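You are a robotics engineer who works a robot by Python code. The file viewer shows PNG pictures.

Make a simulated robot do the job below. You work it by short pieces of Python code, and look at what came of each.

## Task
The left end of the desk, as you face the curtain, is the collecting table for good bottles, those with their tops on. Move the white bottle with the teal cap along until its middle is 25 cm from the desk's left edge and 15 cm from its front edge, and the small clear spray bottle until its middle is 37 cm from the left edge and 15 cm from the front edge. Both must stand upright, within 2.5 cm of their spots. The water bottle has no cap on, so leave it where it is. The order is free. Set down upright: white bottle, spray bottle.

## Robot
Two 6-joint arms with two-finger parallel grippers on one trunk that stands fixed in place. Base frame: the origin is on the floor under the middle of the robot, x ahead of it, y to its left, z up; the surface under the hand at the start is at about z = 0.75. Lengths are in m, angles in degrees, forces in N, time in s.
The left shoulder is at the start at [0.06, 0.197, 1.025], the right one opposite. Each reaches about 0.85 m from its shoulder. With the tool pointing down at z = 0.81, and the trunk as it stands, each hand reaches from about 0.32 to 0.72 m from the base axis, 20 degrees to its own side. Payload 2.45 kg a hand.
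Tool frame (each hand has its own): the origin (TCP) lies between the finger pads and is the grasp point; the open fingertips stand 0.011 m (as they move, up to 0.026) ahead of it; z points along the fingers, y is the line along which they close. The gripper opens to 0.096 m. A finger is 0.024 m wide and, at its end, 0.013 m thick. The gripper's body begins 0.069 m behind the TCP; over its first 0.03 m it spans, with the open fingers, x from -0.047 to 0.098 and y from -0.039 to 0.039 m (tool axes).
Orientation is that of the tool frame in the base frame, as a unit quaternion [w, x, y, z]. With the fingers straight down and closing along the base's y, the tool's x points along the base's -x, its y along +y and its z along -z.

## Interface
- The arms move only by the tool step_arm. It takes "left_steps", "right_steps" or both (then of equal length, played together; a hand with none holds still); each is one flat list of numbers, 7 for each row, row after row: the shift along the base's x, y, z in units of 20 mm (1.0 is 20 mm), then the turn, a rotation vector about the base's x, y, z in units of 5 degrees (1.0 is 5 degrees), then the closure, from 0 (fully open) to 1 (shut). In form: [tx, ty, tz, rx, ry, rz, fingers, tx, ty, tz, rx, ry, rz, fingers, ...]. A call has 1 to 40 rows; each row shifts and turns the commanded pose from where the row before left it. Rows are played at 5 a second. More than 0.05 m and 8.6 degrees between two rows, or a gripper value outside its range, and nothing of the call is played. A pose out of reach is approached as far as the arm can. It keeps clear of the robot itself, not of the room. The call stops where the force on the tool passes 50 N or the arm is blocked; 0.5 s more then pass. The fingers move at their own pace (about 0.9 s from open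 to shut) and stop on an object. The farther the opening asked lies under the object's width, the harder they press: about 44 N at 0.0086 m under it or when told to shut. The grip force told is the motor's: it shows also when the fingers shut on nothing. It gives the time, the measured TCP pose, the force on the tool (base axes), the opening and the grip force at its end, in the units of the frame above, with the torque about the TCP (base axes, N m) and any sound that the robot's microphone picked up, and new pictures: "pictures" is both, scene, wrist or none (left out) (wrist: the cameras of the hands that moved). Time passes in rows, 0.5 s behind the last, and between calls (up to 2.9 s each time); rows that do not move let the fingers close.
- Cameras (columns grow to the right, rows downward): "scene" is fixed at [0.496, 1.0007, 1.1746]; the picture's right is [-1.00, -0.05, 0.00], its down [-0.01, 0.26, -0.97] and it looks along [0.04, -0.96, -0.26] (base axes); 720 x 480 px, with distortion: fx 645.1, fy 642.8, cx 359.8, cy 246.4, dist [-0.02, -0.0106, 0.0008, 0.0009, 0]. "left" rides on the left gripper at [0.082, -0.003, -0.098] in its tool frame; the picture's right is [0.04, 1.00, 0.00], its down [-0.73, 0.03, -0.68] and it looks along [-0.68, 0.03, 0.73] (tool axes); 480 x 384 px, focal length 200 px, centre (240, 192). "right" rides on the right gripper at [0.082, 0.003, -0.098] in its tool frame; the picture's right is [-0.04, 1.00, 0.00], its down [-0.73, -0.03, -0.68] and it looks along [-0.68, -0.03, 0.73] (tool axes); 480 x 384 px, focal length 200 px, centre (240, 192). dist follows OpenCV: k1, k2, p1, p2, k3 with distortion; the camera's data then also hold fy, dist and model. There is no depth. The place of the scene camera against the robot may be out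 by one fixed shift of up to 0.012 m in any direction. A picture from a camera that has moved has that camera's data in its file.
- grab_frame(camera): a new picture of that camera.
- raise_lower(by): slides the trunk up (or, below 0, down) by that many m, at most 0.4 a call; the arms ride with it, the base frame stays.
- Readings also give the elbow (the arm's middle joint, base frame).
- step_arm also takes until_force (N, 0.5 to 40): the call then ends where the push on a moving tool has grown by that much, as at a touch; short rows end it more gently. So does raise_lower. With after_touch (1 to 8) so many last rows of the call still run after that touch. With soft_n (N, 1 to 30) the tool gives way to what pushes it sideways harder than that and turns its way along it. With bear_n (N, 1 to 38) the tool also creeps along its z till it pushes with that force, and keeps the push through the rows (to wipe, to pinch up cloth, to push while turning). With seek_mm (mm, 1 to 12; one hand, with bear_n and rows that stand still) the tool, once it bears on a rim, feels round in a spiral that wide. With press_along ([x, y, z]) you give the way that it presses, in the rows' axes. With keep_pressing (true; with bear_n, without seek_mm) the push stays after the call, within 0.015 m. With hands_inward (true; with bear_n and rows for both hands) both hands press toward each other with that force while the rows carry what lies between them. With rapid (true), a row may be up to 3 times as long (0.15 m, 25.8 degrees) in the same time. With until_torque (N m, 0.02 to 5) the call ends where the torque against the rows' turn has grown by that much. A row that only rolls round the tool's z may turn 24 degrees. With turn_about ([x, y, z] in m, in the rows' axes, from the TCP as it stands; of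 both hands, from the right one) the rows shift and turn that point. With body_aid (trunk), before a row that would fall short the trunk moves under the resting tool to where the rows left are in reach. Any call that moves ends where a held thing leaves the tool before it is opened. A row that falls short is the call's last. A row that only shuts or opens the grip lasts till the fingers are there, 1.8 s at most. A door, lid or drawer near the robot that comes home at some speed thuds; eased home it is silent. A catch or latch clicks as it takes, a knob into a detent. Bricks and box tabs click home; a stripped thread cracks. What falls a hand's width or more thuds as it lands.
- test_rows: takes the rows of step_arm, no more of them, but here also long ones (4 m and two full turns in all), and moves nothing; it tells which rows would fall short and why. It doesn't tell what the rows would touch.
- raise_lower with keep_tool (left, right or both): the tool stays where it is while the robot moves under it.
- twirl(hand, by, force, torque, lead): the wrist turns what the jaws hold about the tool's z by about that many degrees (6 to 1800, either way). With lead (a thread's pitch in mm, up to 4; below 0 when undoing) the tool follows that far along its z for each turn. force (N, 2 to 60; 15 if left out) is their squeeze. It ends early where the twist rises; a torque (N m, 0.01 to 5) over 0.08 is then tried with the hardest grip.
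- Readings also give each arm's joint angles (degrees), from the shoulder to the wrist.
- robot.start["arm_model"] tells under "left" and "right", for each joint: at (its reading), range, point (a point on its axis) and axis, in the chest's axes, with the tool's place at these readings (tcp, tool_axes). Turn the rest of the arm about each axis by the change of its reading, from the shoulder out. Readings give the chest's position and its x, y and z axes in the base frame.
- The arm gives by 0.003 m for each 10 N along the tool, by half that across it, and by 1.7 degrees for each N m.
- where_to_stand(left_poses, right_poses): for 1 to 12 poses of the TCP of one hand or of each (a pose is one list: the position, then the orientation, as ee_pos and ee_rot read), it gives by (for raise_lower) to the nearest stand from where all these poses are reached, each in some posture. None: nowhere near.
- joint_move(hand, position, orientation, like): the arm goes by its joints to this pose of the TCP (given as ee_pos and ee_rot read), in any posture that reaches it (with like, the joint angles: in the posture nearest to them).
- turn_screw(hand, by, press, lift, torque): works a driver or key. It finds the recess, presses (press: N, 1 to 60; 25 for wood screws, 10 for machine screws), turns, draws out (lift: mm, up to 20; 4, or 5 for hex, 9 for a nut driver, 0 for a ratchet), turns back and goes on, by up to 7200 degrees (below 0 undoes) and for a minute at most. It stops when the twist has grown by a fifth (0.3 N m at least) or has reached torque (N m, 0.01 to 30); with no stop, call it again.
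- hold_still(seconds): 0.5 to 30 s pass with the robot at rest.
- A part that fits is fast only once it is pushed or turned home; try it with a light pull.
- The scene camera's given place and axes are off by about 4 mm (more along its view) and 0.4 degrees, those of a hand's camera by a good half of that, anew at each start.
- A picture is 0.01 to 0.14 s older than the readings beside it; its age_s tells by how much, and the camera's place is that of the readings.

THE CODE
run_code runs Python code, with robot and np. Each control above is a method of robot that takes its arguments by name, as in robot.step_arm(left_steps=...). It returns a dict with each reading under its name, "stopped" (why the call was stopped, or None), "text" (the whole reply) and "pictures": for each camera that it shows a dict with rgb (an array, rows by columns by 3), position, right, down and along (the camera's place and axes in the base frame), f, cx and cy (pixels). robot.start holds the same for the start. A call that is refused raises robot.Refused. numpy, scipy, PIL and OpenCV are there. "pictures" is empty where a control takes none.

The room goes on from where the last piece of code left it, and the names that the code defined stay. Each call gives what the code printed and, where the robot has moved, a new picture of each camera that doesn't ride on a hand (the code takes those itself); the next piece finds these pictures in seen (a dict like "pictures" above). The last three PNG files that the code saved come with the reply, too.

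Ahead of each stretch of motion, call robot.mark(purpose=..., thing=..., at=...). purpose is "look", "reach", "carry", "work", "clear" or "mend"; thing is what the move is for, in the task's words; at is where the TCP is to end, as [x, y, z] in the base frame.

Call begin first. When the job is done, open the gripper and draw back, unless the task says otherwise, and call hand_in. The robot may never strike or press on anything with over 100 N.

Request:
begin()

```text
The code runs in /workdir/runs/start0.
time_s: 0.0
left_ee_pos: [0.4716, -0.0106, 1.0502]
left_ee_rot: [0.0, 0.0, 1.0, -0.001]
left_ft_force: [-0.7, 0.5, -0.4]
left_wrist_torque: [-0.01, -0.03, 0.01]
left_width: 0.0962
left_gripper_force: 0.0
left_joint angles: [-34.4, 35.6, 0.0, 79.4, -16.8, 77.1, 39.9]
left_elbow: [0.2465, 0.1653, 1.3071]
right_ee_pos: [0.315, -0.3909, 1.0679]
right_ee_rot: [0.0, -0.001, 1.0, 0.0]
right_ft_force: [0.2, -0.1, 0.1]
right_wrist_torque: [-0.01, -0.02, 0.01]
right_width: 0.0959
right_gripper_force: 0.1
right_joint angles: [19.5, -9.1, 0.0, 109.9, -19.7, 73.2, -14.8]
right_elbow: [0.0406, -0.3058, 1.3462]
trunk travel left (down, up): [-0.5, 0.09]
chest position: [0.0001, -0.0, 1.0235]
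chest axes: [[1.0, 0.0002, -0.0004], [-0.0002, 1.0, 0.0], [0.0004, 0.0, 1.0]]
at 0 s; pictures: scene
```

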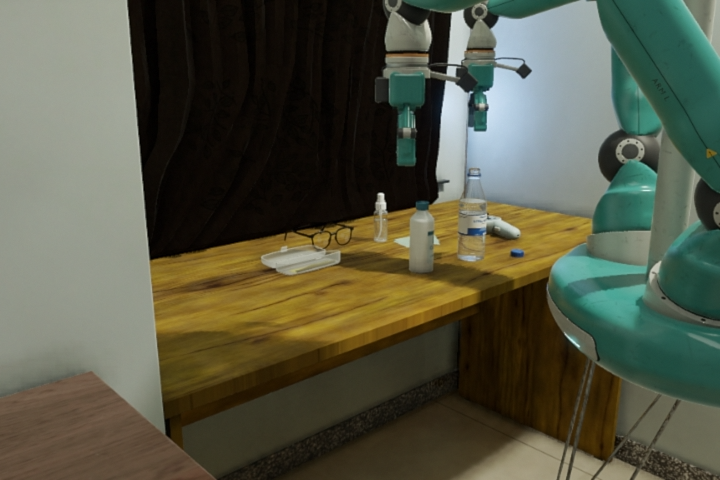

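```python
from PIL import Image
print(robot.start.keys())
print(robot.start['text'])
P={}
for c in ['scene','left','right']:
    r=robot.grab_frame(camera=c)
    p=r['pictures'][c]; P[c]=p
    print(c,{k:v for k,v in p.items() if k!='rgb'})
    im=Image.fromarray(p['rgb']); im=im.resize((im.width*2,im.height*2),Image.LANCZOS); im.save(c+'.png')
print(robot.start['arm_model'])
```

```text
dict_keys(['stopped', 'text', 'time_s', 'left_ee_pos', 'left_ee_rot', 'left_ft_force', 'left_wrist_torque', 'left_width', 'left_gripper_force', 'left_joint angles', 'left_elbow', 'right_ee_pos', 'right_ee_rot', 'right_ft_force', 'right_wrist_torque', 'right_width', 'right_gripper_force', 'right_joint angles', 'right_elbow', 'trunk travel left (down, up)', 'chest position', 'chest axes', 'pictures', 'arm_model'])
time_s: 0.0
left_ee_pos: [0.4716, -0.0106, 1.0502]
left_ee_rot: [0.0, 0.0, 1.0, -0.001]
left_ft_force: [-0.7, 0.5, -0.4]
left_wrist_torque: [-0.01, -0.03, 0.01]
left_width: 0.0962
left_gripper_force: 0.0
left_joint angles: [-34.4, 35.6, 0.0, 79.4, -16.8, 77.1, 39.9]
left_elbow: [0.2465, 0.1653, 1.3071]
right_ee_pos: [0.315, -0.3909, 1.0679]
right_ee_rot: [0.0, -0.001, 1.0, 0.0]
right_ft_force: [0.2, -0.1, 0.1]
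right_wrist_torque: [-0.01, -0.02, 0.01]
right_width: 0.0959
right_gripper_force: 0.1
right_joint angles: [19.5, -9.1, 0.0, 109.9, -19.7, 73.2, -14.8]
right_elbow: [0.0406, -0.3058, 1.3462]
trunk travel left (down, up): [-0.5, 0.09]
chest position: [0.0001, -0.0, 1.0235]
chest axes: [[1.0, 0.0002, -0.0004], [-0.0002, 1.0, 0.0], [0.0004, 0.0, 1.0]]
scene {'position': array([0.496 , 1.0007, 1.1746]), 'right': array([-0.999 , -0.0453,  0.    ]), 'down': array([-0.0118,  0.2601, -0.9655]), 'along': array([ 0.0437, -0.9645, -0.2603]), 'f': 645.1, 'cx': 359.8, 'cy': 246.4, 'fy': 642.8, 'dist': array([-0.02  , -0.0106,  0.0008,  0.0009,  0.    ]), 'model': 'radial', 'age_s': 0.036}
left {'position': array([ 0.3875, -0.0141,  1.1471]), 'right': array([-4.050e-02,  9.992e-01, -2.000e-04]), 'down': array([0.7344, 0.03  , 0.678 ]), 'along': array([ 0.6775,  0.0273, -0.735 ]), 'f': 200.3, 'cx': 240.0, 'cy': 192.0, 'age_s': 0.024}
right {'position': array([ 0.2319, -0.3879,  1.167 ]), 'right': array([ 4.020e-02,  9.992e-01, -3.000e-04]), 'down': array([ 0.7328, -0.0292,  0.6798]), 'along': array([ 0.6792, -0.0276, -0.7334]), 'f': 200.3, 'cx': 240.0, 'cy': 192.0, 'age_s': 0.054}
{'left': {'at': [-34.37, 35.62, 0.0, 79.42, -16.82, 77.09, 39.86], 'range': [[-129.0, 129.0], [-84.0, 118.0], [0.0, 0.0], [2.0, 147.0], [-164.0, 164.0], [-115.0, 115.0], [-172.0, 172.0]], 'point': [[0.0596, 0.143, -0.147], [0.0595, 0.1972, 0.0015], [0.1078, 0.1942, 0.0895], [0.2442, 0.1648, 0.2812], [0.3248, 0.1107, 0.294], [0.4699, -0.0106, 0.251], [0.4699, -0.0107, 0.181]], 'axis': [[-0.0004, 0.3429, 0.9394], [0.5647, 0.7754, -0.2828], [0.0, 0.0, 0.0], [0.5647, 0.7754, -0.2828], [-0.7479, 0.6256, 0.222], [0.6415, 0.7671, -0.0006], [-0.0007, 0.0015, 1.0]], 'slides': [False, False, False, False, False, False,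 False], 'tcp': [0.47, -0.0109, 0.0294], 'tool_axes': [[-1.0, 0.0008, -0.0007], [0.0008, 1.0, -0.0014], [0.0007, -0.0015, -1.0]]}, 'right': {'at': [19.54, -9.11, 0.0, 109.89, -19.72, 73.24, -14.81], 'range': [[-129.0, 129.0], [-84.0, 118.0], [0.0, 0.0], [2.0, 147.0], [-164.0, 164.0], [-115.0, 115.0], [-172.0, 172.0]], 'point': [[0.0596, -0.1429, -0.147], [0.0595, -0.1972, 0.0015], [0.0445, -0.2262, 0.0965], [0.0425, -0.3068, 0.3194], [0.1332, -0.3431, 0.3251], [0.3128, -0.3906, 0.2693], [0.3128, -0.3906, 0.1993]], 'axis': [[0.0004, 0.3429, -0.9394], [0.3344, 0.8853, 0.3233], [0.0, 0.0, 0.0], [0.3344, 0.8853, 0.3233], [0.9259, -0.2446, -0.288], [0.2554, 0.9668, 0.0001], [0.0005, 0.0, -1.0]], 'slides': [False, False, False, False, False, False, False], 'tcp': [0.3129, -0.3906, 0.0477], 'tool_axes': [[-1.0, -0.0003, -0.0005], [-0.0003, 1.0, 0.0], [0.0005, 0.0, -1.0]]}}
at 0 s; pictures: scene.png, left.png, right.png
```

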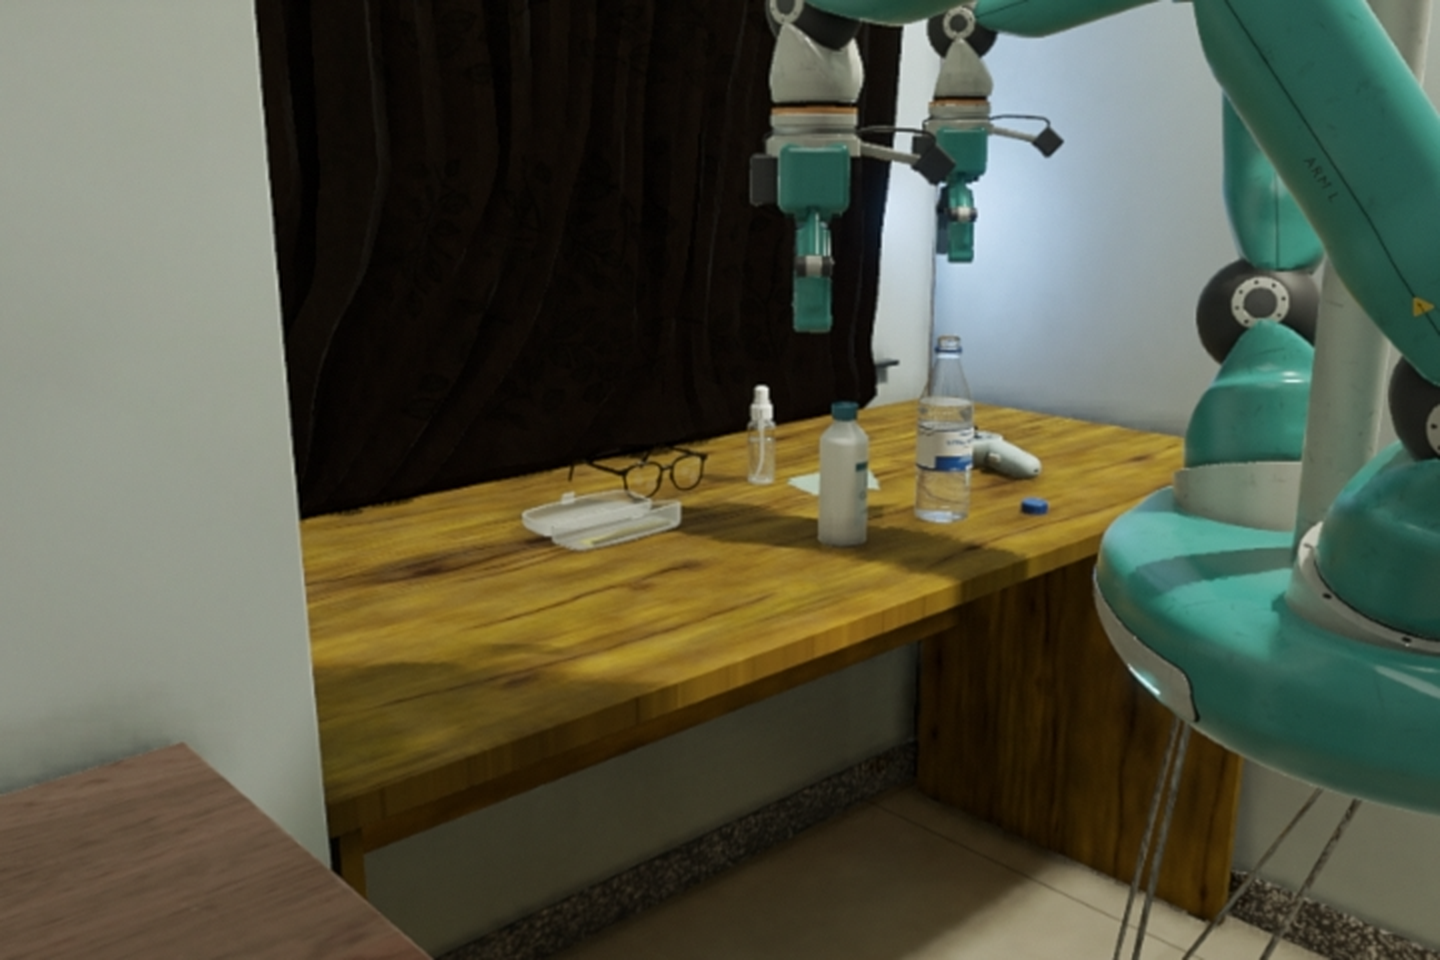

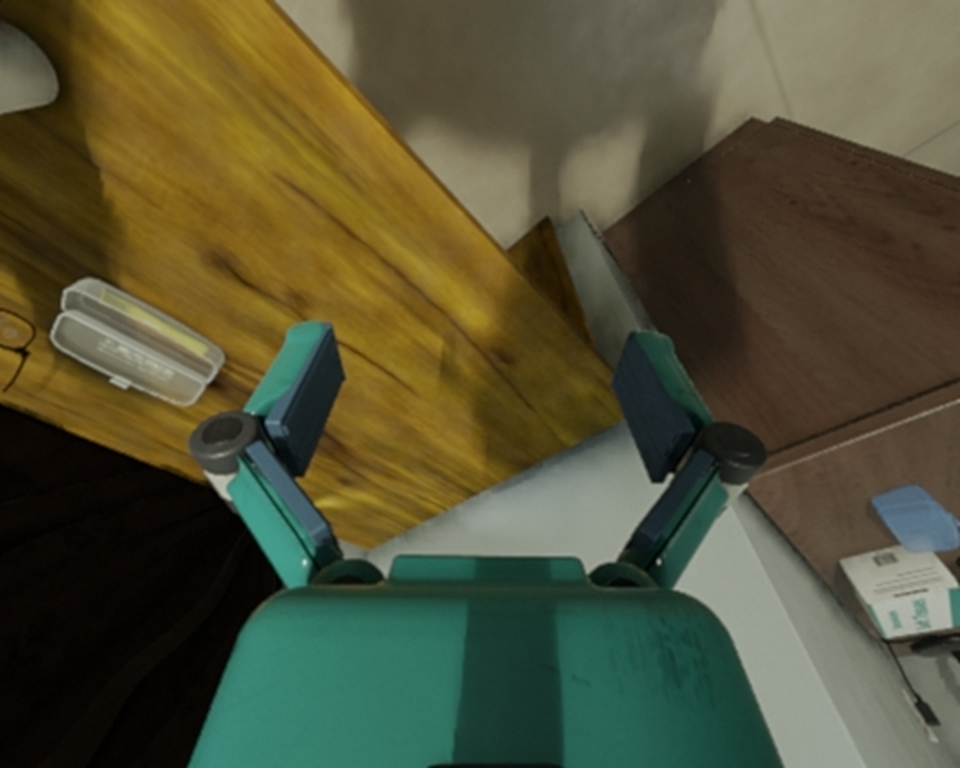

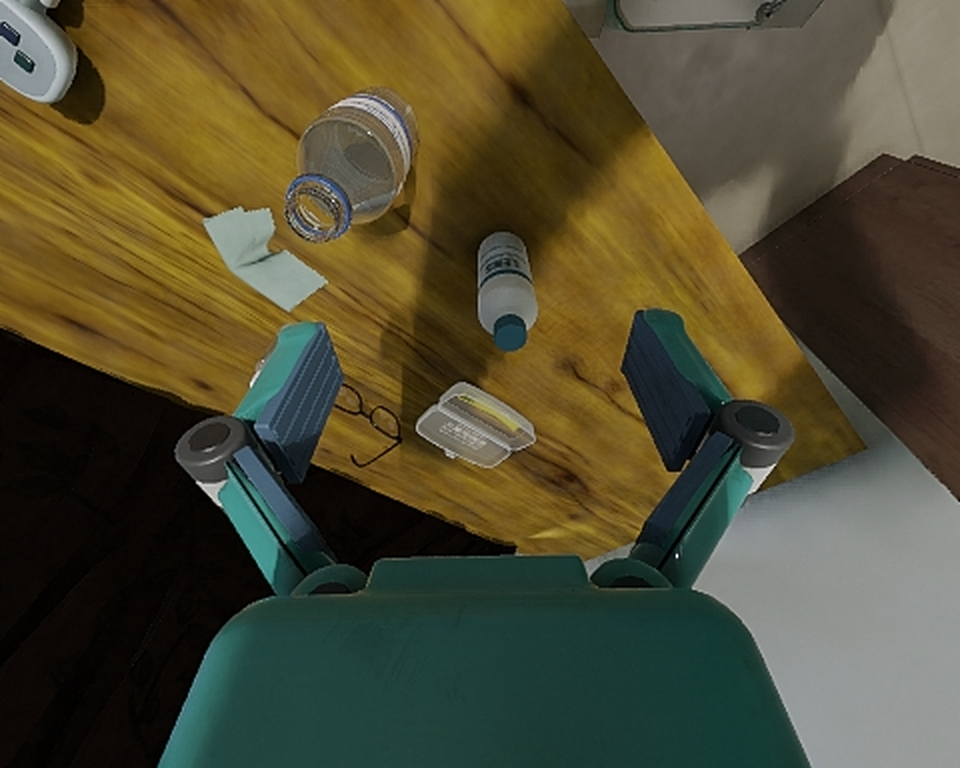

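```python
import cv2
def ray(p,u,v):
    fx=p['f']; fy=p.get('fy',fx)
    if 'dist' in p and p['dist'] is not None:
        K=np.array([[fx,0,p['cx']],[0,fy,p['cy']],[0,0,1.]])
        x,y=cv2.undistortPoints(np.array([[[u,v]]],float),K,np.array(p['dist'],float))[0,0]
    else:
        x=(u-p['cx'])/fx; y=(v-p['cy'])/fy
    d=np.array(p['along'])+x*np.array(p['right'])+y*np.array(p['down'])
    return np.array(p['position']),d/np.linalg.norm(d)
def onz(p,u,v,z=0.75):
    o,d=ray(p,u,v); return o+d*(z-o[2])/d[2]
def proj(p,X):
    X=np.atleast_2d(np.array(X,float))-p['position']
    zc=X@p['along']; x=X@p['right']/zc; y=X@p['down']/zc
    if 'dist' in p and p['dist'] is not None:
        k1,k2,p1,p2,k3=p['dist']; r2=x*x+y*y; f=1+k1*r2+k2*r2**2+k3*r2**3
        x,y=x*f+2*p1*x*y+p2*(r2+2*x*x), y*f+p1*(r2+2*y*y)+2*p2*x*y
    uv=np.stack([p['cx']+p['f']*x,p['cy']+p.get('fy',p['f'])*y],-1)
    uv[zc<0.01]=-1e4
    return uv
def tri(obs):
    A=np.zeros((3,3));b=np.zeros(3);rs=[]
    for p,u,v in obs:
        o,d=ray(p,u,v);M=np.eye(3)-np.outer(d,d);A+=M;b+=M@o;rs.append((o,M))
    X=np.linalg.solve(A,b)
    return X,[np.linalg.norm(M@(X-o)) for o,M in rs]
def ortho(p,z=0.75,xr=(-0.1,1.2),yr=(-1.0,0.6),s=0.0015):
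    xs=np.arange(xr[1],xr[0],-s); ys=np.arange(yr[1],yr[0],-s)
    Y,X=np.meshgrid(ys,xs)
    uv=proj(p,np.stack([X.ravel(),Y.ravel(),np.full(X.size,z)],-1)).reshape(X.shape+(2,)).astype(np.float32)
    im=cv2.remap(p['rgb'],uv[...,0],uv[...,1],cv2.INTER_CUBIC)
    for x in np.arange(np.ceil(xr[0]*10)/10,xr[1],0.1):
        r=int((xr[1]-x)/s); cv2.line(im,(0,r),(im.shape[1],r),(0,255,255),1); cv2.putText(im,'%.1f'%x,(2,r-2),0,0.4,(255,255,255))
    for y in np.arange(np.ceil(yr[0]*10)/10,yr[1],0.1):
        c=int((yr[1]-y)/s); cv2.line(im,(c,0),(c,im.shape[0]),(0,255,255),1); cv2.putText(im,'%.1f'%y,(c+2,12),0,0.4,(255,255,255))
    return im
def crop(p,box,k,name):
    im=Image.fromarray(p['rgb']).crop(box); im=im.resize((im.width*k,im.height*k),Image.BICUBIC); im.save(name)
for c in P: Image.fromarray(ortho(P[c])).save('o_'+c+'.png')
```

```text
at 0 s; pictures: o_scene.png, o_left.png, o_right.png
```

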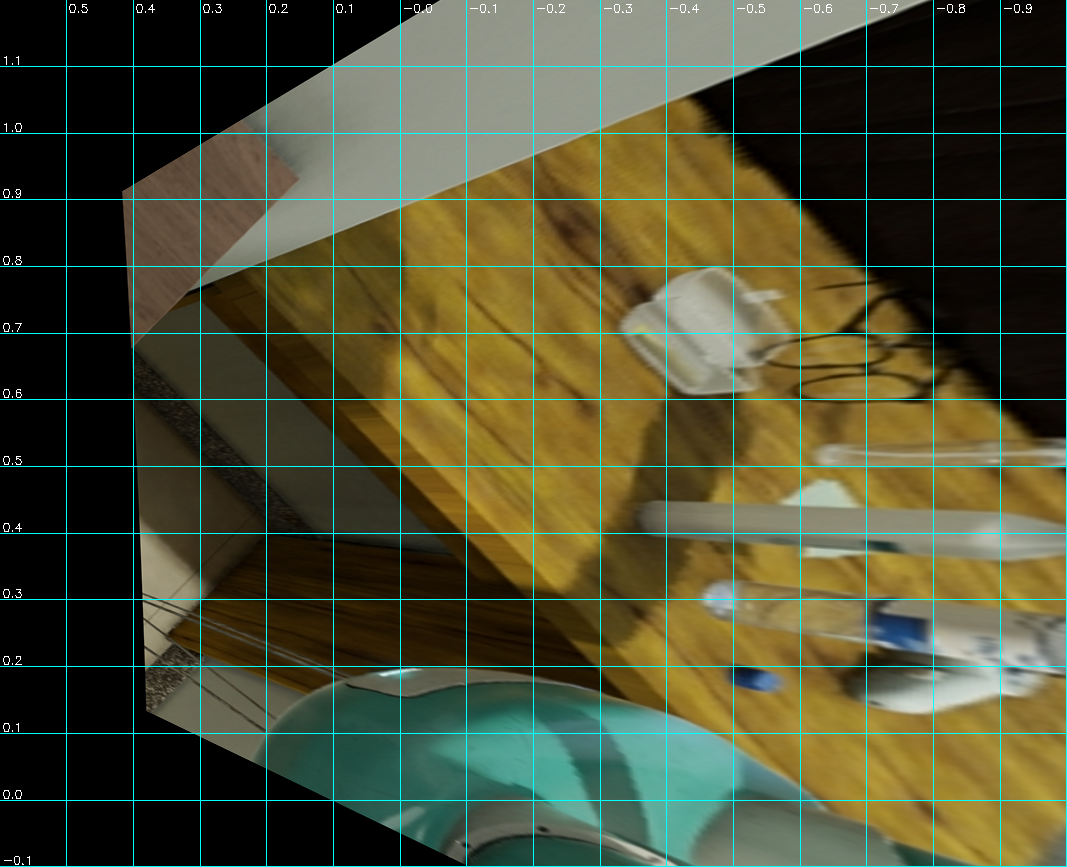

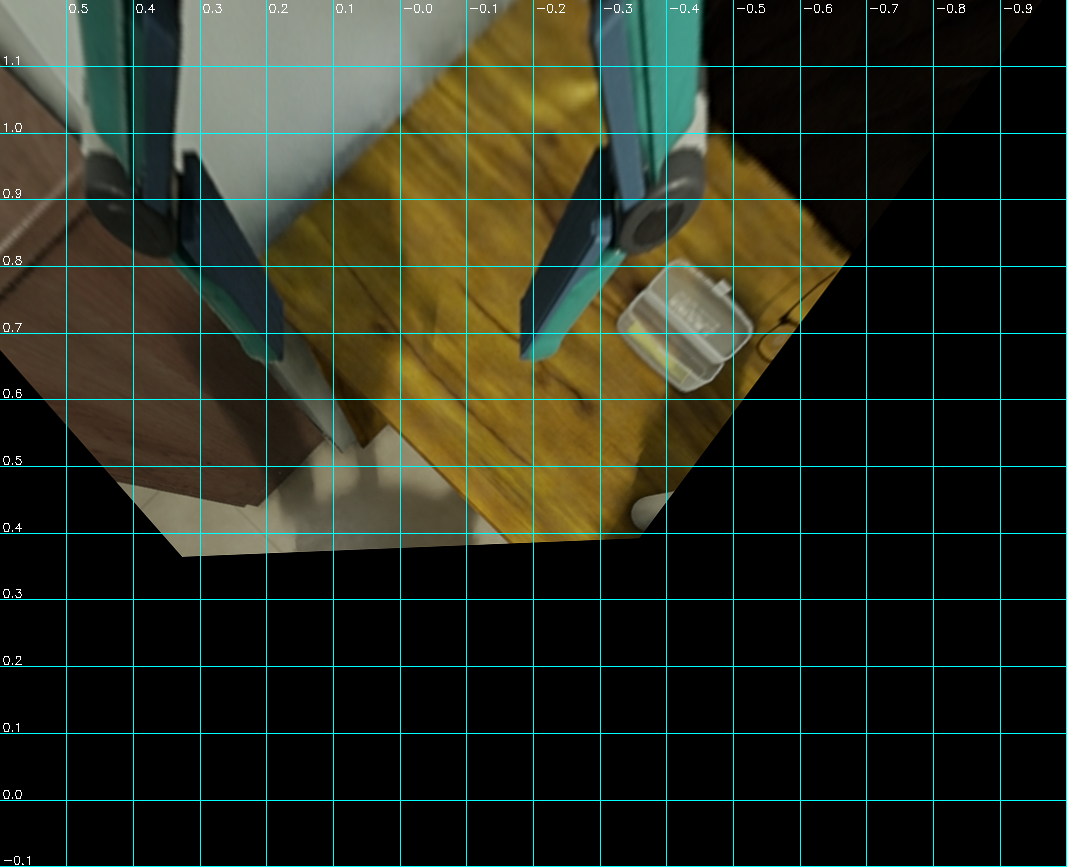

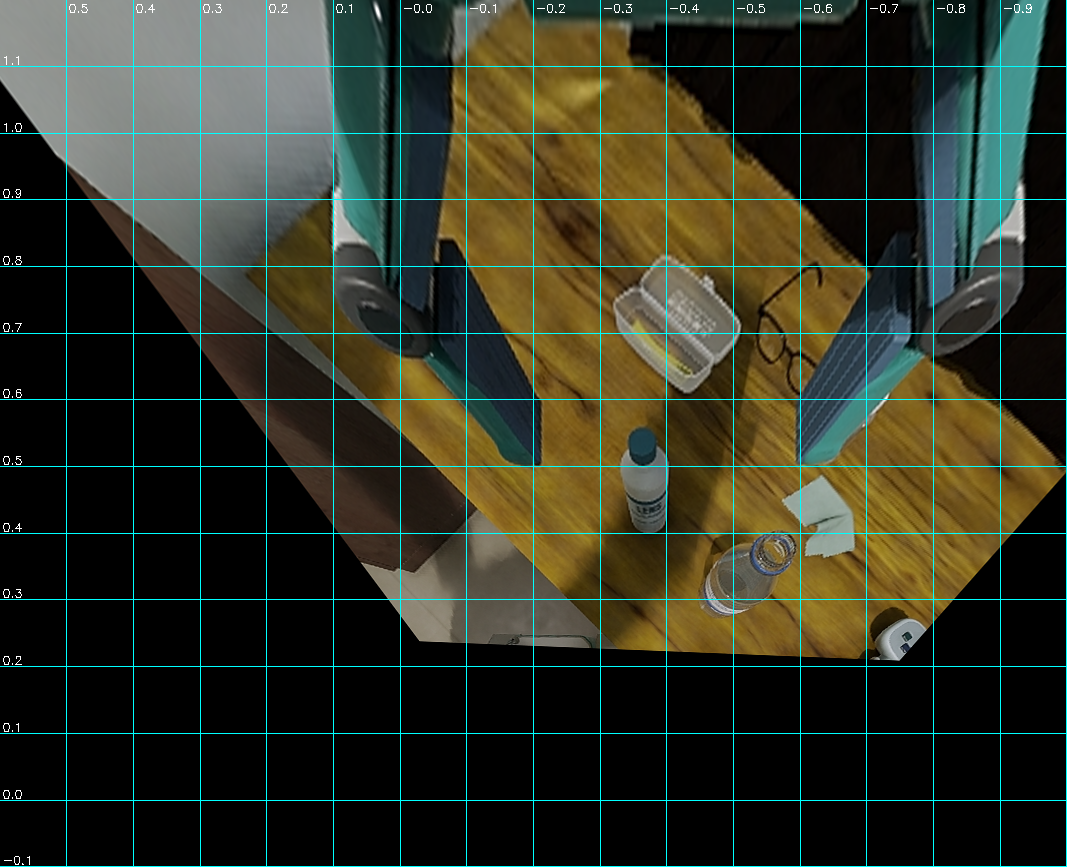

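```python
def avg(c,n=6):
    ims=[robot.grab_frame(camera=c)['pictures'][c] for _ in range(n)]
    p=dict(ims[-1]); p['rgb']=np.mean([i['rgb'].astype(float) for i in ims],0).round().astype(np.uint8); return p
P={c:avg(c) for c in P}
crop(P['scene'],(350,160,510,290),8,'a.png')
crop(P['right'],(100,90,300,230),6,'b.png')
crop(P['right'],(340,130,480,270),7,'c.png')
```

```text
at 0 s; pictures: a.png, b.png, c.png
```

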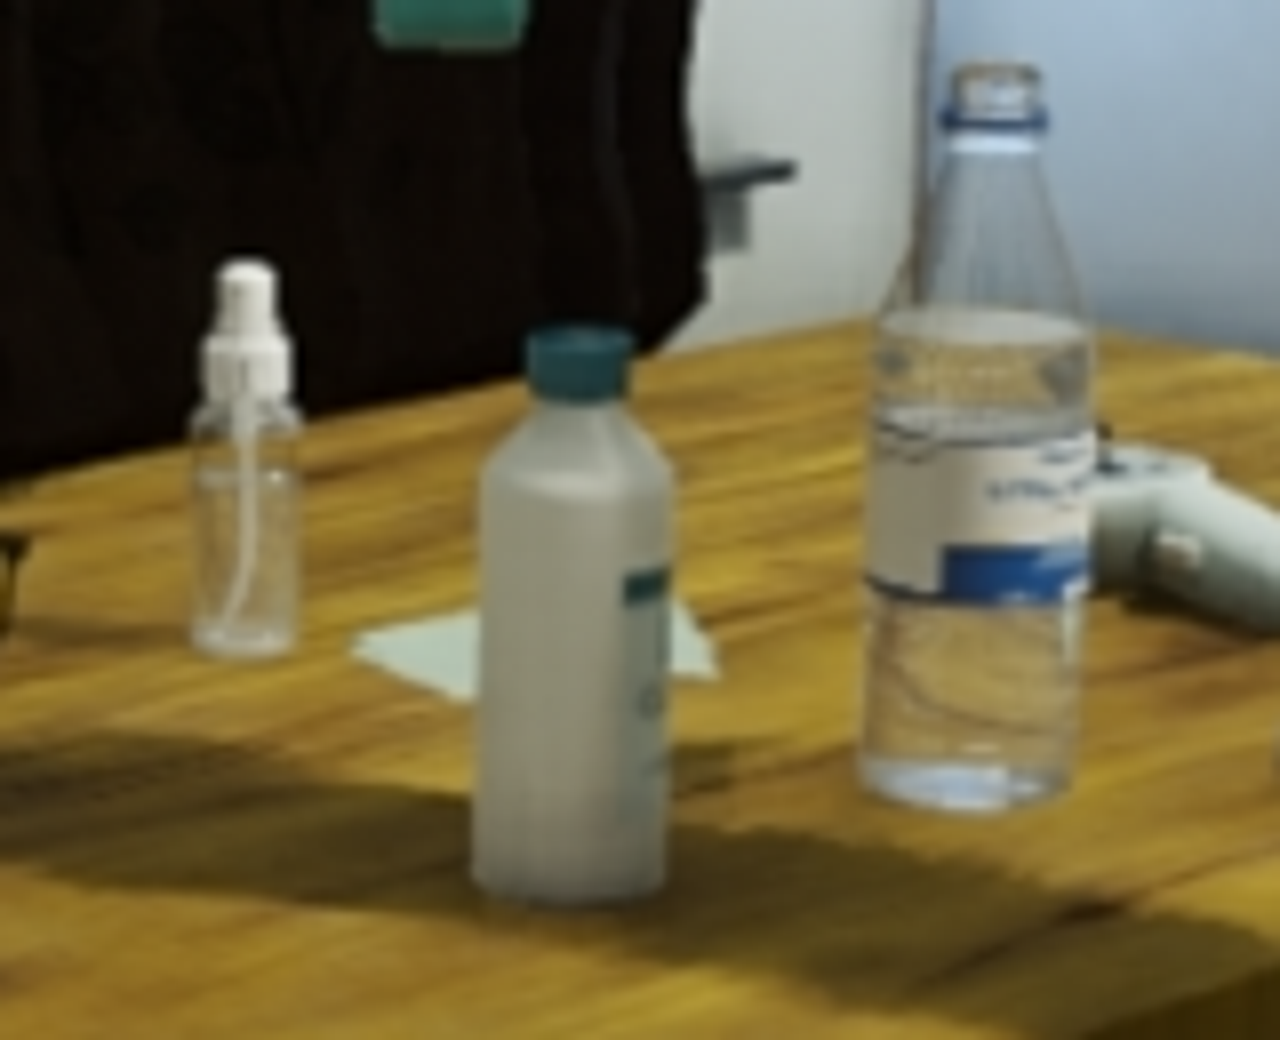

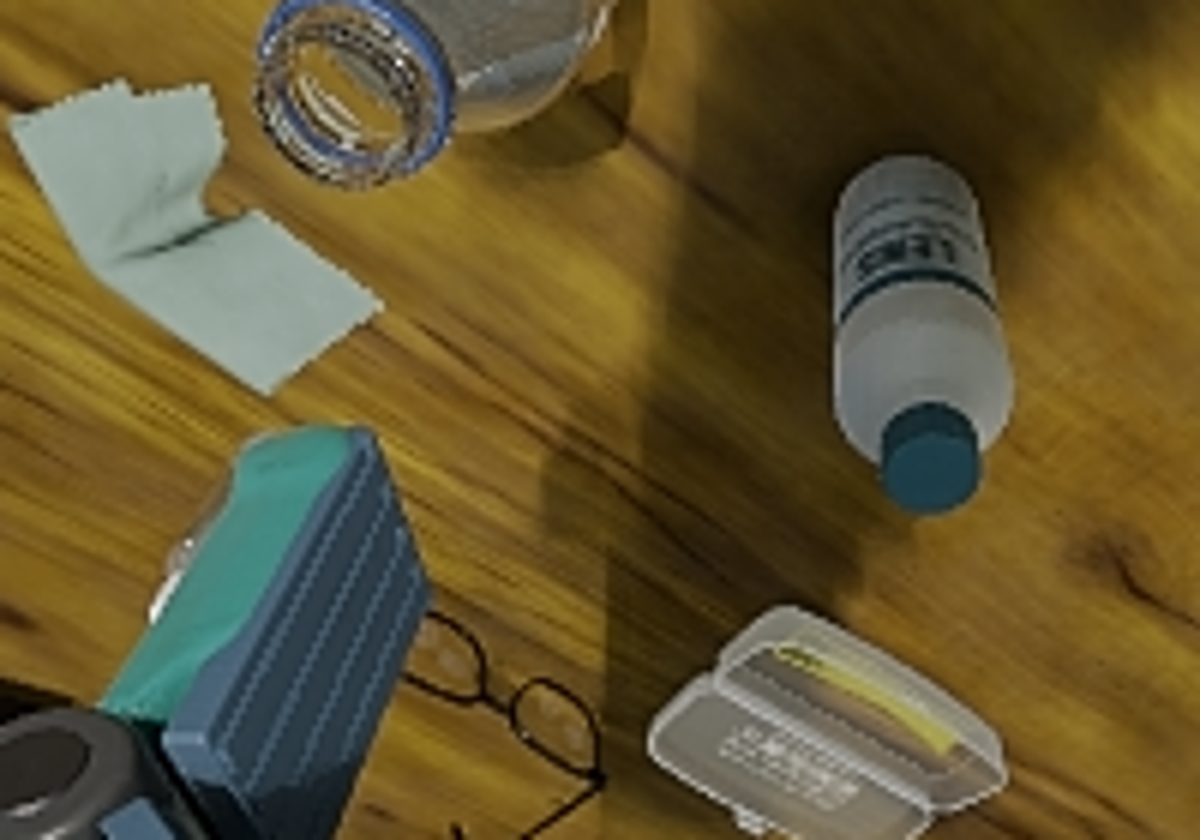

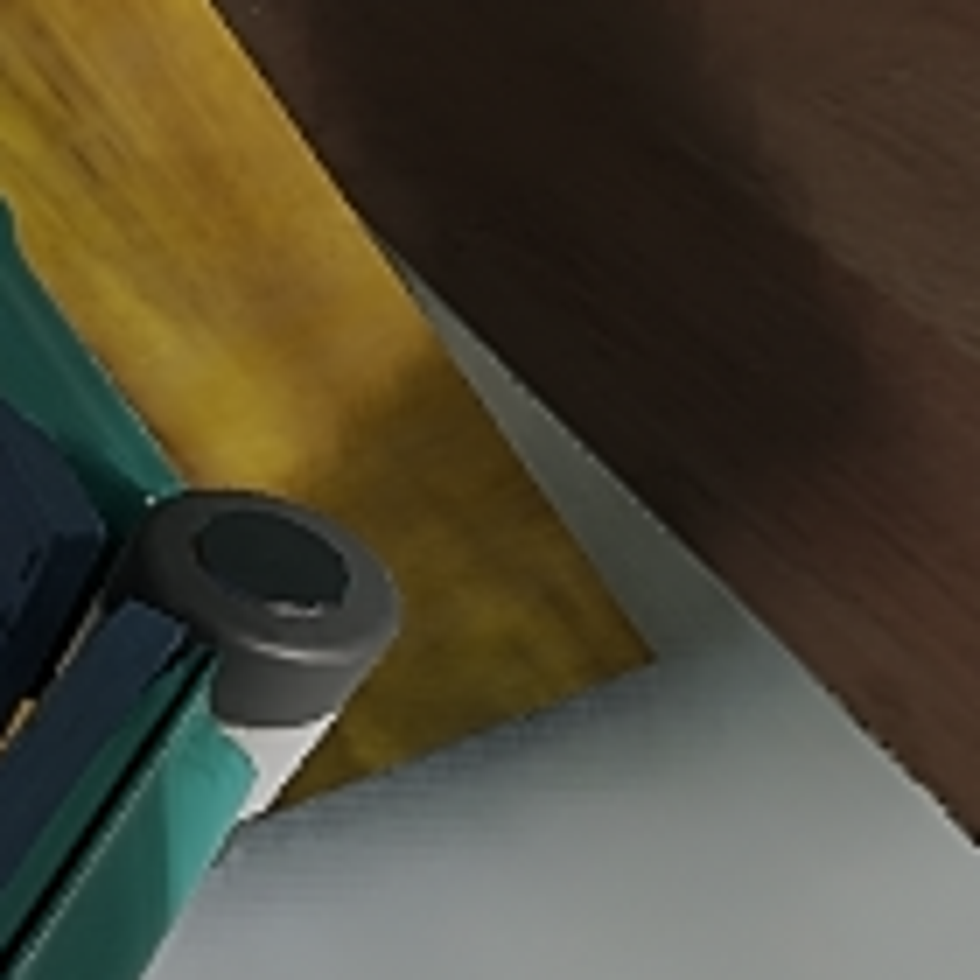

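```python
S,Lc,Rc=P['scene'],P['left'],P['right']
sa=lambda x,y:(S,350+x/8,160+y/8)
rb=lambda x,y:(Rc,100+x/6,90+y/6)
print('white cap top',tri([sa(581,336),rb(932,472)]))
print('water top',tri([sa(997,70),rb(345,105)]))
print('cloth corner',tri([sa(350,652),rb(268,396)]))
print('white base',onz(*sa(568,880)),onz(*sa(472,878)),onz(*sa(665,880)),onz(*sa(568,907)))
print('spray base',onz(*sa(244,645)),onz(*sa(190,645)),onz(*sa(298,645)),onz(*sa(244,660)))
print('corner',onz(Rc,340+657/7,130+660/7))
from scipy.ndimage import map_coordinates, gaussian_filter1d
def edgefit(p,A,B,z=0.75,n=30,w=0.02):
    A=np.array(A);B=np.array(B);t=(B-A)/np.linalg.norm(B-A);nn=np.array([-t[1],t[0]])
    im=p['rgb'].astype(float); f=(im[...,1]-im[...,2])/(im.sum(-1)+30)
    out=[]
    for a in np.linspace(0,1,n):
        s=np.linspace(-w,w,161); X=A+a*(B-A)+s[:,None]*nn
        uv=proj(p,np.c_[X,np.full(len(s),z)])-0.5
        v=map_coordinates(f,[uv[:,1],uv[:,0]],order=1,mode='nearest')
        g=np.abs(gaussian_filter1d(v,6,order=1)); out.append(X[g.argmax()])
    out=np.array(out); c=out.mean(0); u=np.linalg.svd(out-c)[2]
    d=u[0]*np.sign(u[0]@t)
    return c,d,np.std((out-c)@u[1])
def isect(a,b):
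    s=np.linalg.solve(np.c_[a[1],-b[1]],b[0]-a[0]); return a[0]+s[0]*a[1]
fr=edgefit(Rc,(0.25,-0.297),(0.77,0.215)); lr=edgefit(Rc,(0.80,0.218),(0.89,0.12))
fl=edgefit(Lc,(0.395,-0.15),(0.55,0.005)); ll=edgefit(Lc,(0.845,0.18),(1.18,-0.155))
for e in (fr,fl,lr,ll): print(e,np.degrees(np.arctan2(e[1][1],e[1][0])))
print(isect(fr,lr),isect(fl,ll),isect(fr,ll))
crop(Lc,(220,90,360,260),6,'a.png')
crop(Lc,(0,0,180,220),5,'b.png')
crop(S,(130,320,330,480),6,'c.png')
```

```text
white cap top (array([ 0.42306778, -0.37103098,  0.90585315]), [np.float64(0.0005382878160644899), np.float64(0.0005382878160643586)])
water top (array([ 0.30163051, -0.47258269,  0.96419627]), [np.float64(0.0005293886330914486), np.float64(0.0005293886330913326)])
cloth corner (array([ 0.48415351, -0.62777836,  0.75174797]), [np.float64(0.003654384595138492), np.float64(0.003654384595138328)])
white base [ 0.42206597 -0.37651971  0.75      ] [ 0.44869166 -0.3771976   0.75      ] [ 0.39510548 -0.37774935  0.75      ] [ 0.42322492 -0.35138475  0.75      ]
spray base [ 0.51583024 -0.63322307  0.75      ] [ 0.53346744 -0.63242075  0.75      ] [ 0.49819328 -0.63402683  0.75      ] [ 0.51555354 -0.61387182  0.75      ]
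corner [0.7906197  0.23665102 0.75      ]
(array([ 0.510801  , -0.04181351]), array([0.70808163, 0.70613058]), np.float64(0.0014367049694258194)) 44.92095474561917
(array([ 0.47429134, -0.07429134]), array([0.70530428, 0.7089047 ]), np.float64(0.00015909911706768297)) 45.14586865405618
(array([0.85138326, 0.17486218]), array([ 0.67107886, -0.74138597]), np.float64(0.005302523135018053)) -47.84961318203147
(array([1.01449168, 0.01449168]), array([ 0.70940938, -0.70479666]), np.float64(0.0011935348276463087)) -44.81311861226615
[0.79288305 0.23949129] [0.78724544 0.24026033] [0.79045586 0.23707078]
at 0 s; pictures: a.png, b.png, c.png
```

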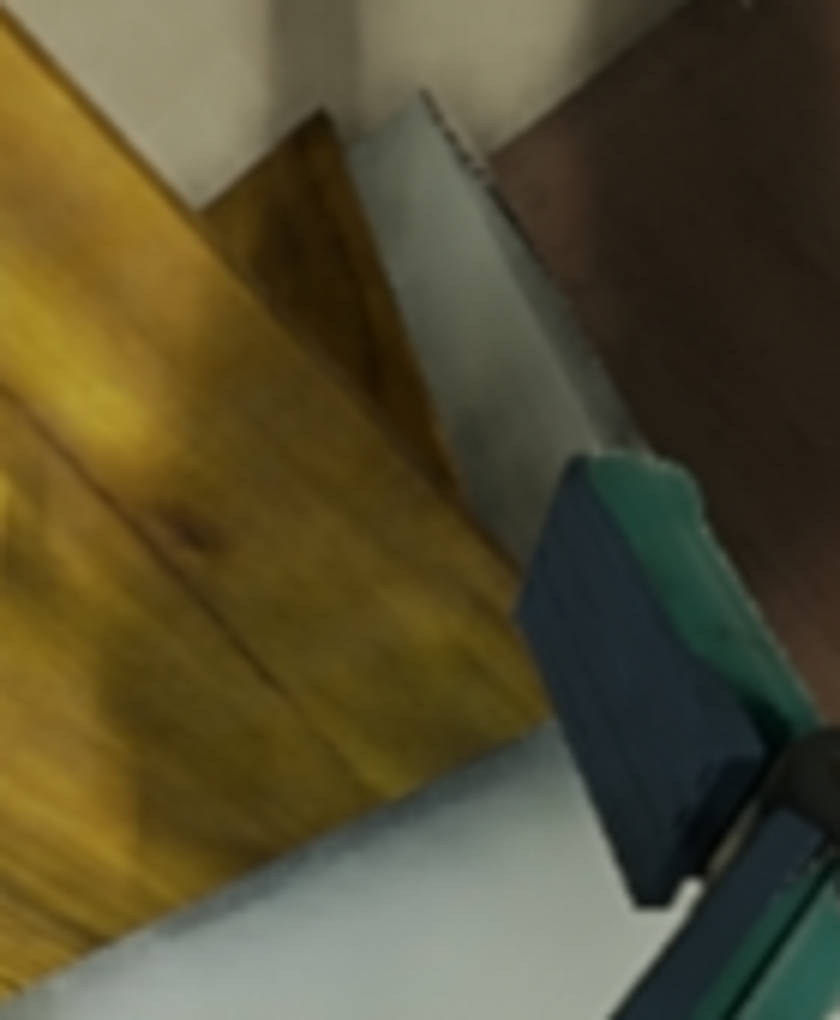

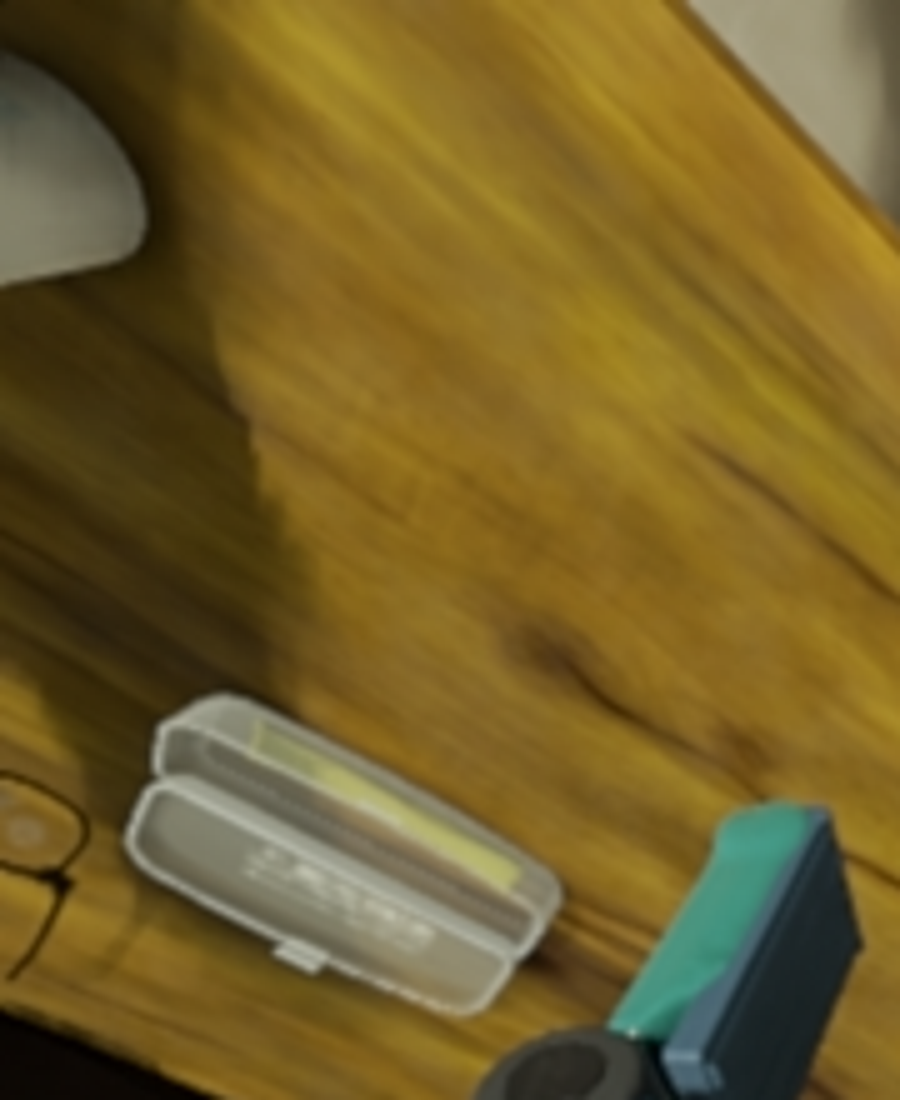

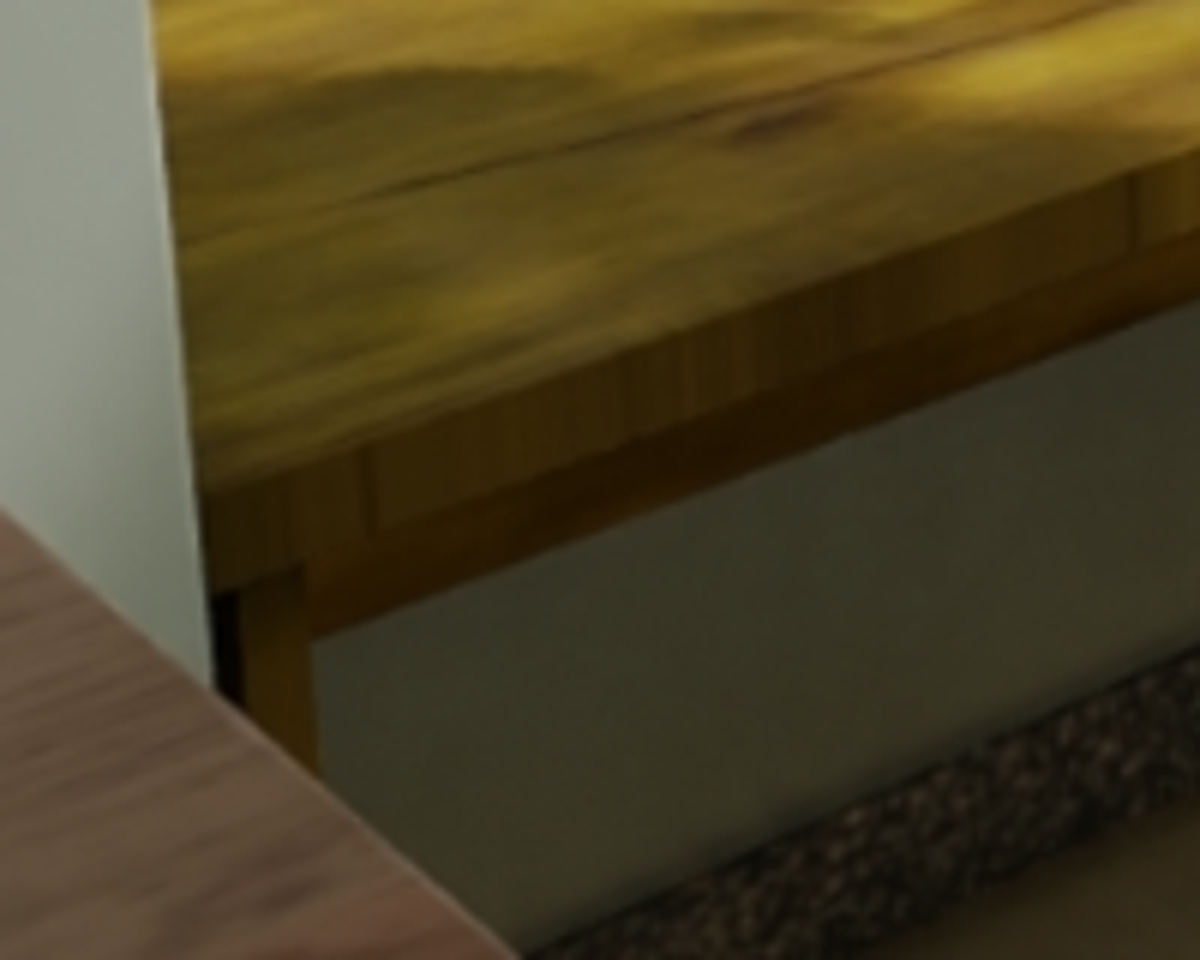

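```python
from scipy.spatial.transform import Rotation as Ro, Slerp
from scipy.optimize import least_squares
np.set_printoptions(precision=4,suppress=True,linewidth=160)
C=np.array([0.790,0.2375]); U=np.array([-1,-1])/2**.5; V=np.array([1,-1])/2**.5
TW=C+0.25*U+0.15*V; TS=C+0.37*U+0.15*V; print(TW,TS)
W0=np.array([0.423,-0.372]); S0=np.array([0.516,-0.633]); WB=np.array([0.3016,-0.4726])
R0=np.diag([-1.,1,-1])
def RT(head,tilt): return (Ro.from_euler('z',head,degrees=True)*Ro.from_euler('y',-tilt,degrees=True)).as_matrix()@R0
AM=robot.start['arm_model']; CH=np.array(robot.start['chest position'])
def fk(h,q):
    m=AM[h]; T=np.eye(4); pts=[]
    for i in range(7):
        p=np.array(m['point'][i]); pts.append(T[:3,:3]@p+T[:3,3]+CH)
        a=np.array(m['axis'][i])
        if np.linalg.norm(a)<.5: continue
        R=Ro.from_rotvec(a/np.linalg.norm(a)*np.radians(q[i]-m['at'][i])).as_matrix()
        M=np.eye(4);M[:3,:3]=R;M[:3,3]=p-R@p;T=T@M
    return T[:3,:3]@np.array(m['tcp'])+T[:3,3]+CH, T[:3,:3]@np.array(m['tool_axes']).T, np.array(pts)
def ik(h,p,R,q0):
    idx=[0,1,3,4,5,6]
    def f(x):
        q=np.zeros(7);q[idx]=x;a,b,_=fk(h,q)
        return np.r_[(a-p)*5,Ro.from_matrix(b@R.T).as_rotvec()]
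    s=least_squares(f,np.array(q0,float)[idx],method='lm'); q=np.zeros(7);q[idx]=s.x
    return q,np.linalg.norm(s.fun)
def sim(h,keys,n=8):
    q=np.array(AM[h]['at']); prev=np.r_[robot.start[h+'_ee_pos'],0,0]
    for k in keys:
        k=np.array(k,float)
        for a in np.linspace(0,1,n+1)[1:]:
            s=prev+a*(k-prev); q,e=ik(h,s[:3],RT(s[3],s[4]),q)
        pts=fk(h,q)[2]; print(h,k,q.round(0),'err %.3f'%e,'elbow',pts[3].round(3),'wrist',pts[5].round(3)); prev=k
print('one hand')
sim('right',[[*W0,.94,-25,28],[*W0,.85,-25,28],[.55,-.22,.9,10,28],[*TW,.85,45,28],[*(TW-.04),.97,45,28],[*S0,.92,-40,20],[*S0,.82,-40,20],[*TS,.82,20,20]])
print('two hands')
sim('left',[[*W0,.94,-55,35],[*W0,.85,-55,35],[.57,-.21,.9,-38,35],[*TW,.85,-22,35]])
sim('right',[[*S0,.92,-42,20],[*S0,.82,-42,20],[.56,-.4,.9,-20,20],[*TS,.82,5,20]])
# bottle profiles from scene picture
def zat(p,u,v,xy):
    o,d=ray(p,u,v); t=((np.array(xy)-o[:2])@d[:2])/(d[:2]@d[:2]); return o+t*d
for n,(x,y) in dict(top=(247,260),collar_top=(247,340),collar_bot=(247,395),shoulder=(247,420)).items(): print(n,zat(*sa(x,y),S0))
for n,(x,y) in dict(capbot=(580,395),shoulder=(578,475)).items(): print(n,zat(*sa(x,y),W0))
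```

```text
[ 0.7193 -0.0453] [ 0.6344 -0.1302]
one hand
right [  0.423  -0.372   0.94  -25.     28.   ] [ 18.   4.   0. 132. -70.  21.  65.] err 0.000 elbow [ 0.117 -0.328  1.33 ] wrist [ 0.329 -0.328  1.136]
right [  0.423  -0.372   0.85  -25.     28.   ] [  23.   18.    0.  136. -126.   20.  119.] err 0.000 elbow [ 0.187 -0.354  1.294] wrist [ 0.329 -0.328  1.046]
right [ 0.55 -0.22  0.9  10.   28.  ] [  2.  27.   0. 115. -52.  15.  31.] err 0.000 elbow [ 0.243 -0.3    1.288] wrist [ 0.448 -0.238  1.096]
right [ 0.7193 -0.0453  0.85   45.     28.    ] [ -8.  68.   0.  50.  -3.  43. -39.] err 0.000 elbow [ 0.38  -0.188  1.129] wrist [ 0.646 -0.119  1.046]
right [ 0.6793 -0.0853  0.97   45.     28.    ] [ -9.  49.   0.  63.  -3.  49. -38.] err 0.000 elbow [ 0.332 -0.224  1.222] wrist [ 0.606 -0.159  1.166]
right [  0.516  -0.633   0.92  -40.     20.   ] [ 39.  37.   0.  64. -19.  47.   7.] err 0.000 elbow [ 0.237 -0.419  1.207] wrist [ 0.458 -0.584  1.128]
right [  0.516  -0.633   0.82  -40.     20.   ] [ 42.  45.   0.  68. -22.  35.   9.] err 0.000 elbow [ 0.253 -0.435  1.164] wrist [ 0.458 -0.584  1.028]
right [ 0.6344 -0.1302  0.82   20.     20.    ] [ -4.  52.   0.  85. -31.  27.   7.] err 0.000 elbow [ 0.346 -0.236  1.198] wrist [ 0.563 -0.156  1.028]
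two hands
left [  0.423  -0.372   0.94  -55.     35.   ] [-58.  66.   0.  67. -23.  30.  18.] err 0.000 elbow [ 0.228 -0.025  1.214] wrist [ 0.35  -0.268  1.122]
left [  0.423  -0.372   0.85  -55.     35.   ] [-57.  74.   0.  70. -33.  20.  28.] err 0.000 elbow [ 0.243 -0.043  1.174] wrist [ 0.35  -0.268  1.032]
left [  0.57  -0.21   0.9  -38.    35.  ] [-39.  61.   0.  78. -39.  23.  30.] err 0.000 elbow [0.302 0.06  1.214] wrist [ 0.47  -0.132  1.082]
left [  0.7193  -0.0453   0.85   -22.      35.    ] [-19.  69.   0.  59. -33.  27.  18.] err 0.000 elbow [0.368 0.128 1.142] wrist [0.601 0.002 1.032]
right [  0.516  -0.633   0.92  -42.     20.   ] [ 39.  37.   0.  64. -20.  48.  10.] err 0.000 elbow [ 0.237 -0.418  1.207] wrist [ 0.46  -0.582  1.128]
right [  0.516  -0.633   0.82  -42.     20.   ] [ 42.  45.   0.  68. -23.  35.  13.] err 0.000 elbow [ 0.254 -0.434  1.164] wrist [ 0.46  -0.582  1.028]
right [  0.56  -0.4    0.9  -20.    20.  ] [ 18.  30.   0.  95. -36.  33.  25.] err 0.000 elbow [ 0.247 -0.347  1.261] wrist [ 0.489 -0.374  1.108]
right [ 0.6344 -0.1302  0.82    5.     20.    ] [ -7.  53.   0.  86. -43.  29.  34.] err 0.000 elbow [ 0.346 -0.226  1.2  ] wrist [ 0.559 -0.137  1.028]
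top [ 0.5159 -0.633   0.878 ]
collar_top [ 0.5157 -0.633   0.8519]
collar_bot [ 0.5156 -0.633   0.8337]
shoulder [ 0.5155 -0.633   0.8255]
capbot [ 0.4224 -0.372   0.8891]
shoulder [ 0.4224 -0.372   0.8668]
at 0 s; pictures: none, as the robot has not moved
```

```python
from scipy.interpolate import BSpline
last=robot.start
def pose(h):
    q=last[h+'_ee_rot']; return np.array(last[h+'_ee_pos'],float),Ro.from_quat([q[1],q[2],q[3],q[0]])
def path(h,ctrl,R1,g0,g1,vmax=0.042,rot=(0,1),nmin=4):
    p0,Ra=pose(h); pts=np.array([p0]+[np.array(c,float) for c in ctrl]); k=min(3,len(pts)-1)
    kn=np.r_[np.zeros(k),np.linspace(0,1,len(pts)-k+1),np.ones(k)]
    D=BSpline(kn,pts,k)(np.linspace(0,1,600)); s=np.r_[0,np.cumsum(np.linalg.norm(np.diff(D,axis=0),axis=1))]
    Rb=Ra if R1 is None else Ro.from_matrix(R1); sl=Slerp([0,1],Ro.concatenate([Ra,Rb]))
    ang=np.degrees((Rb*Ra.inv()).magnitude())
    n=int(max(nmin,np.ceil(1.5*s[-1]/vmax),np.ceil(1.5*ang/(rot[1]-rot[0])/7.5)))
    t=np.linspace(0,1,n+1); a=3*t**2-2*t**3
    Pp=np.stack([np.interp(a*s[-1],s,D[:,i]) for i in range(3)],1); Rs=sl(np.clip((a-rot[0])/(rot[1]-rot[0]),0,1))
    rows=[[*((Pp[i+1]-Pp[i])/0.02),*(np.degrees((Rs[i+1]*Rs[i].inv()).as_rotvec())/5),g0+(g1-g0)*a[i+1]] for i in range(n)]
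    return rows,Pp,Rs
flat=lambda rows:[float(x) for r in rows for x in r]
def go(h,rows,**kw):
    global last
    last=robot.step_arm(**{h+'_steps':flat(rows)},**kw); print(last['text']); return last
def show(p,name,k=2,marks=()):
    im=np.array(Image.fromarray(p['rgb']).resize((p['rgb'].shape[1]*k,p['rgb'].shape[0]*k),Image.BICUBIC))
    for X in marks:
        for u,v in proj(p,X): cv2.circle(im,(int(u*k),int(v*k)),1,(255,0,0),-1)
    Image.fromarray(im).save(name)
def ring(xy,z,r,n=36):
    t=np.linspace(0,2*np.pi,n,endpoint=False); return np.c_[xy[0]+r*np.cos(t),xy[1]+r*np.sin(t),np.full(n,z)]
RS=RT(-42,20); GS=np.r_[S0,0.812]; preS=GS-0.11*RS[:,2]
rows,Pp,Rs=path('right',[[0.41,-0.52,1.075],GS-0.19*RS[:,2],preS],RS,0,0.25,rot=(0,0.85))
for p,R in zip(Pp,Rs): print(p.round(3),'cam',(p+R.apply([0.082,0,-0.098])).round(3))
t=robot.test_rows(right_steps=flat(rows)); print(t['text'])
```

```text
[ 0.315 -0.391  1.068] cam [ 0.233 -0.391  1.166]
[ 0.318 -0.395  1.068] cam [ 0.236 -0.394  1.166]
[ 0.328 -0.408  1.068] cam [ 0.244 -0.403  1.164]
[ 0.342 -0.428  1.067] cam [ 0.256 -0.416  1.161]
[ 0.361 -0.452  1.064] cam [ 0.272 -0.433  1.154]
[ 0.381 -0.48   1.057] cam [ 0.292 -0.451  1.143]
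[ 0.404 -0.508  1.044] cam [ 0.313 -0.469  1.126]
[ 0.425 -0.535  1.027] cam [ 0.336 -0.486  1.104]
[ 0.445 -0.56   1.005] cam [ 0.357 -0.501  1.077]
[ 0.461 -0.579  0.98 ] cam [ 0.376 -0.511  1.048]
[ 0.474 -0.593  0.956] cam [ 0.391 -0.519  1.02 ]
[ 0.482 -0.602  0.935] cam [ 0.4   -0.528  0.999]
[ 0.487 -0.606  0.921] cam [ 0.404 -0.532  0.985]
[ 0.488 -0.608  0.915] cam [ 0.406 -0.534  0.979]
every row is in reach
at 0 s; pictures: scene
```

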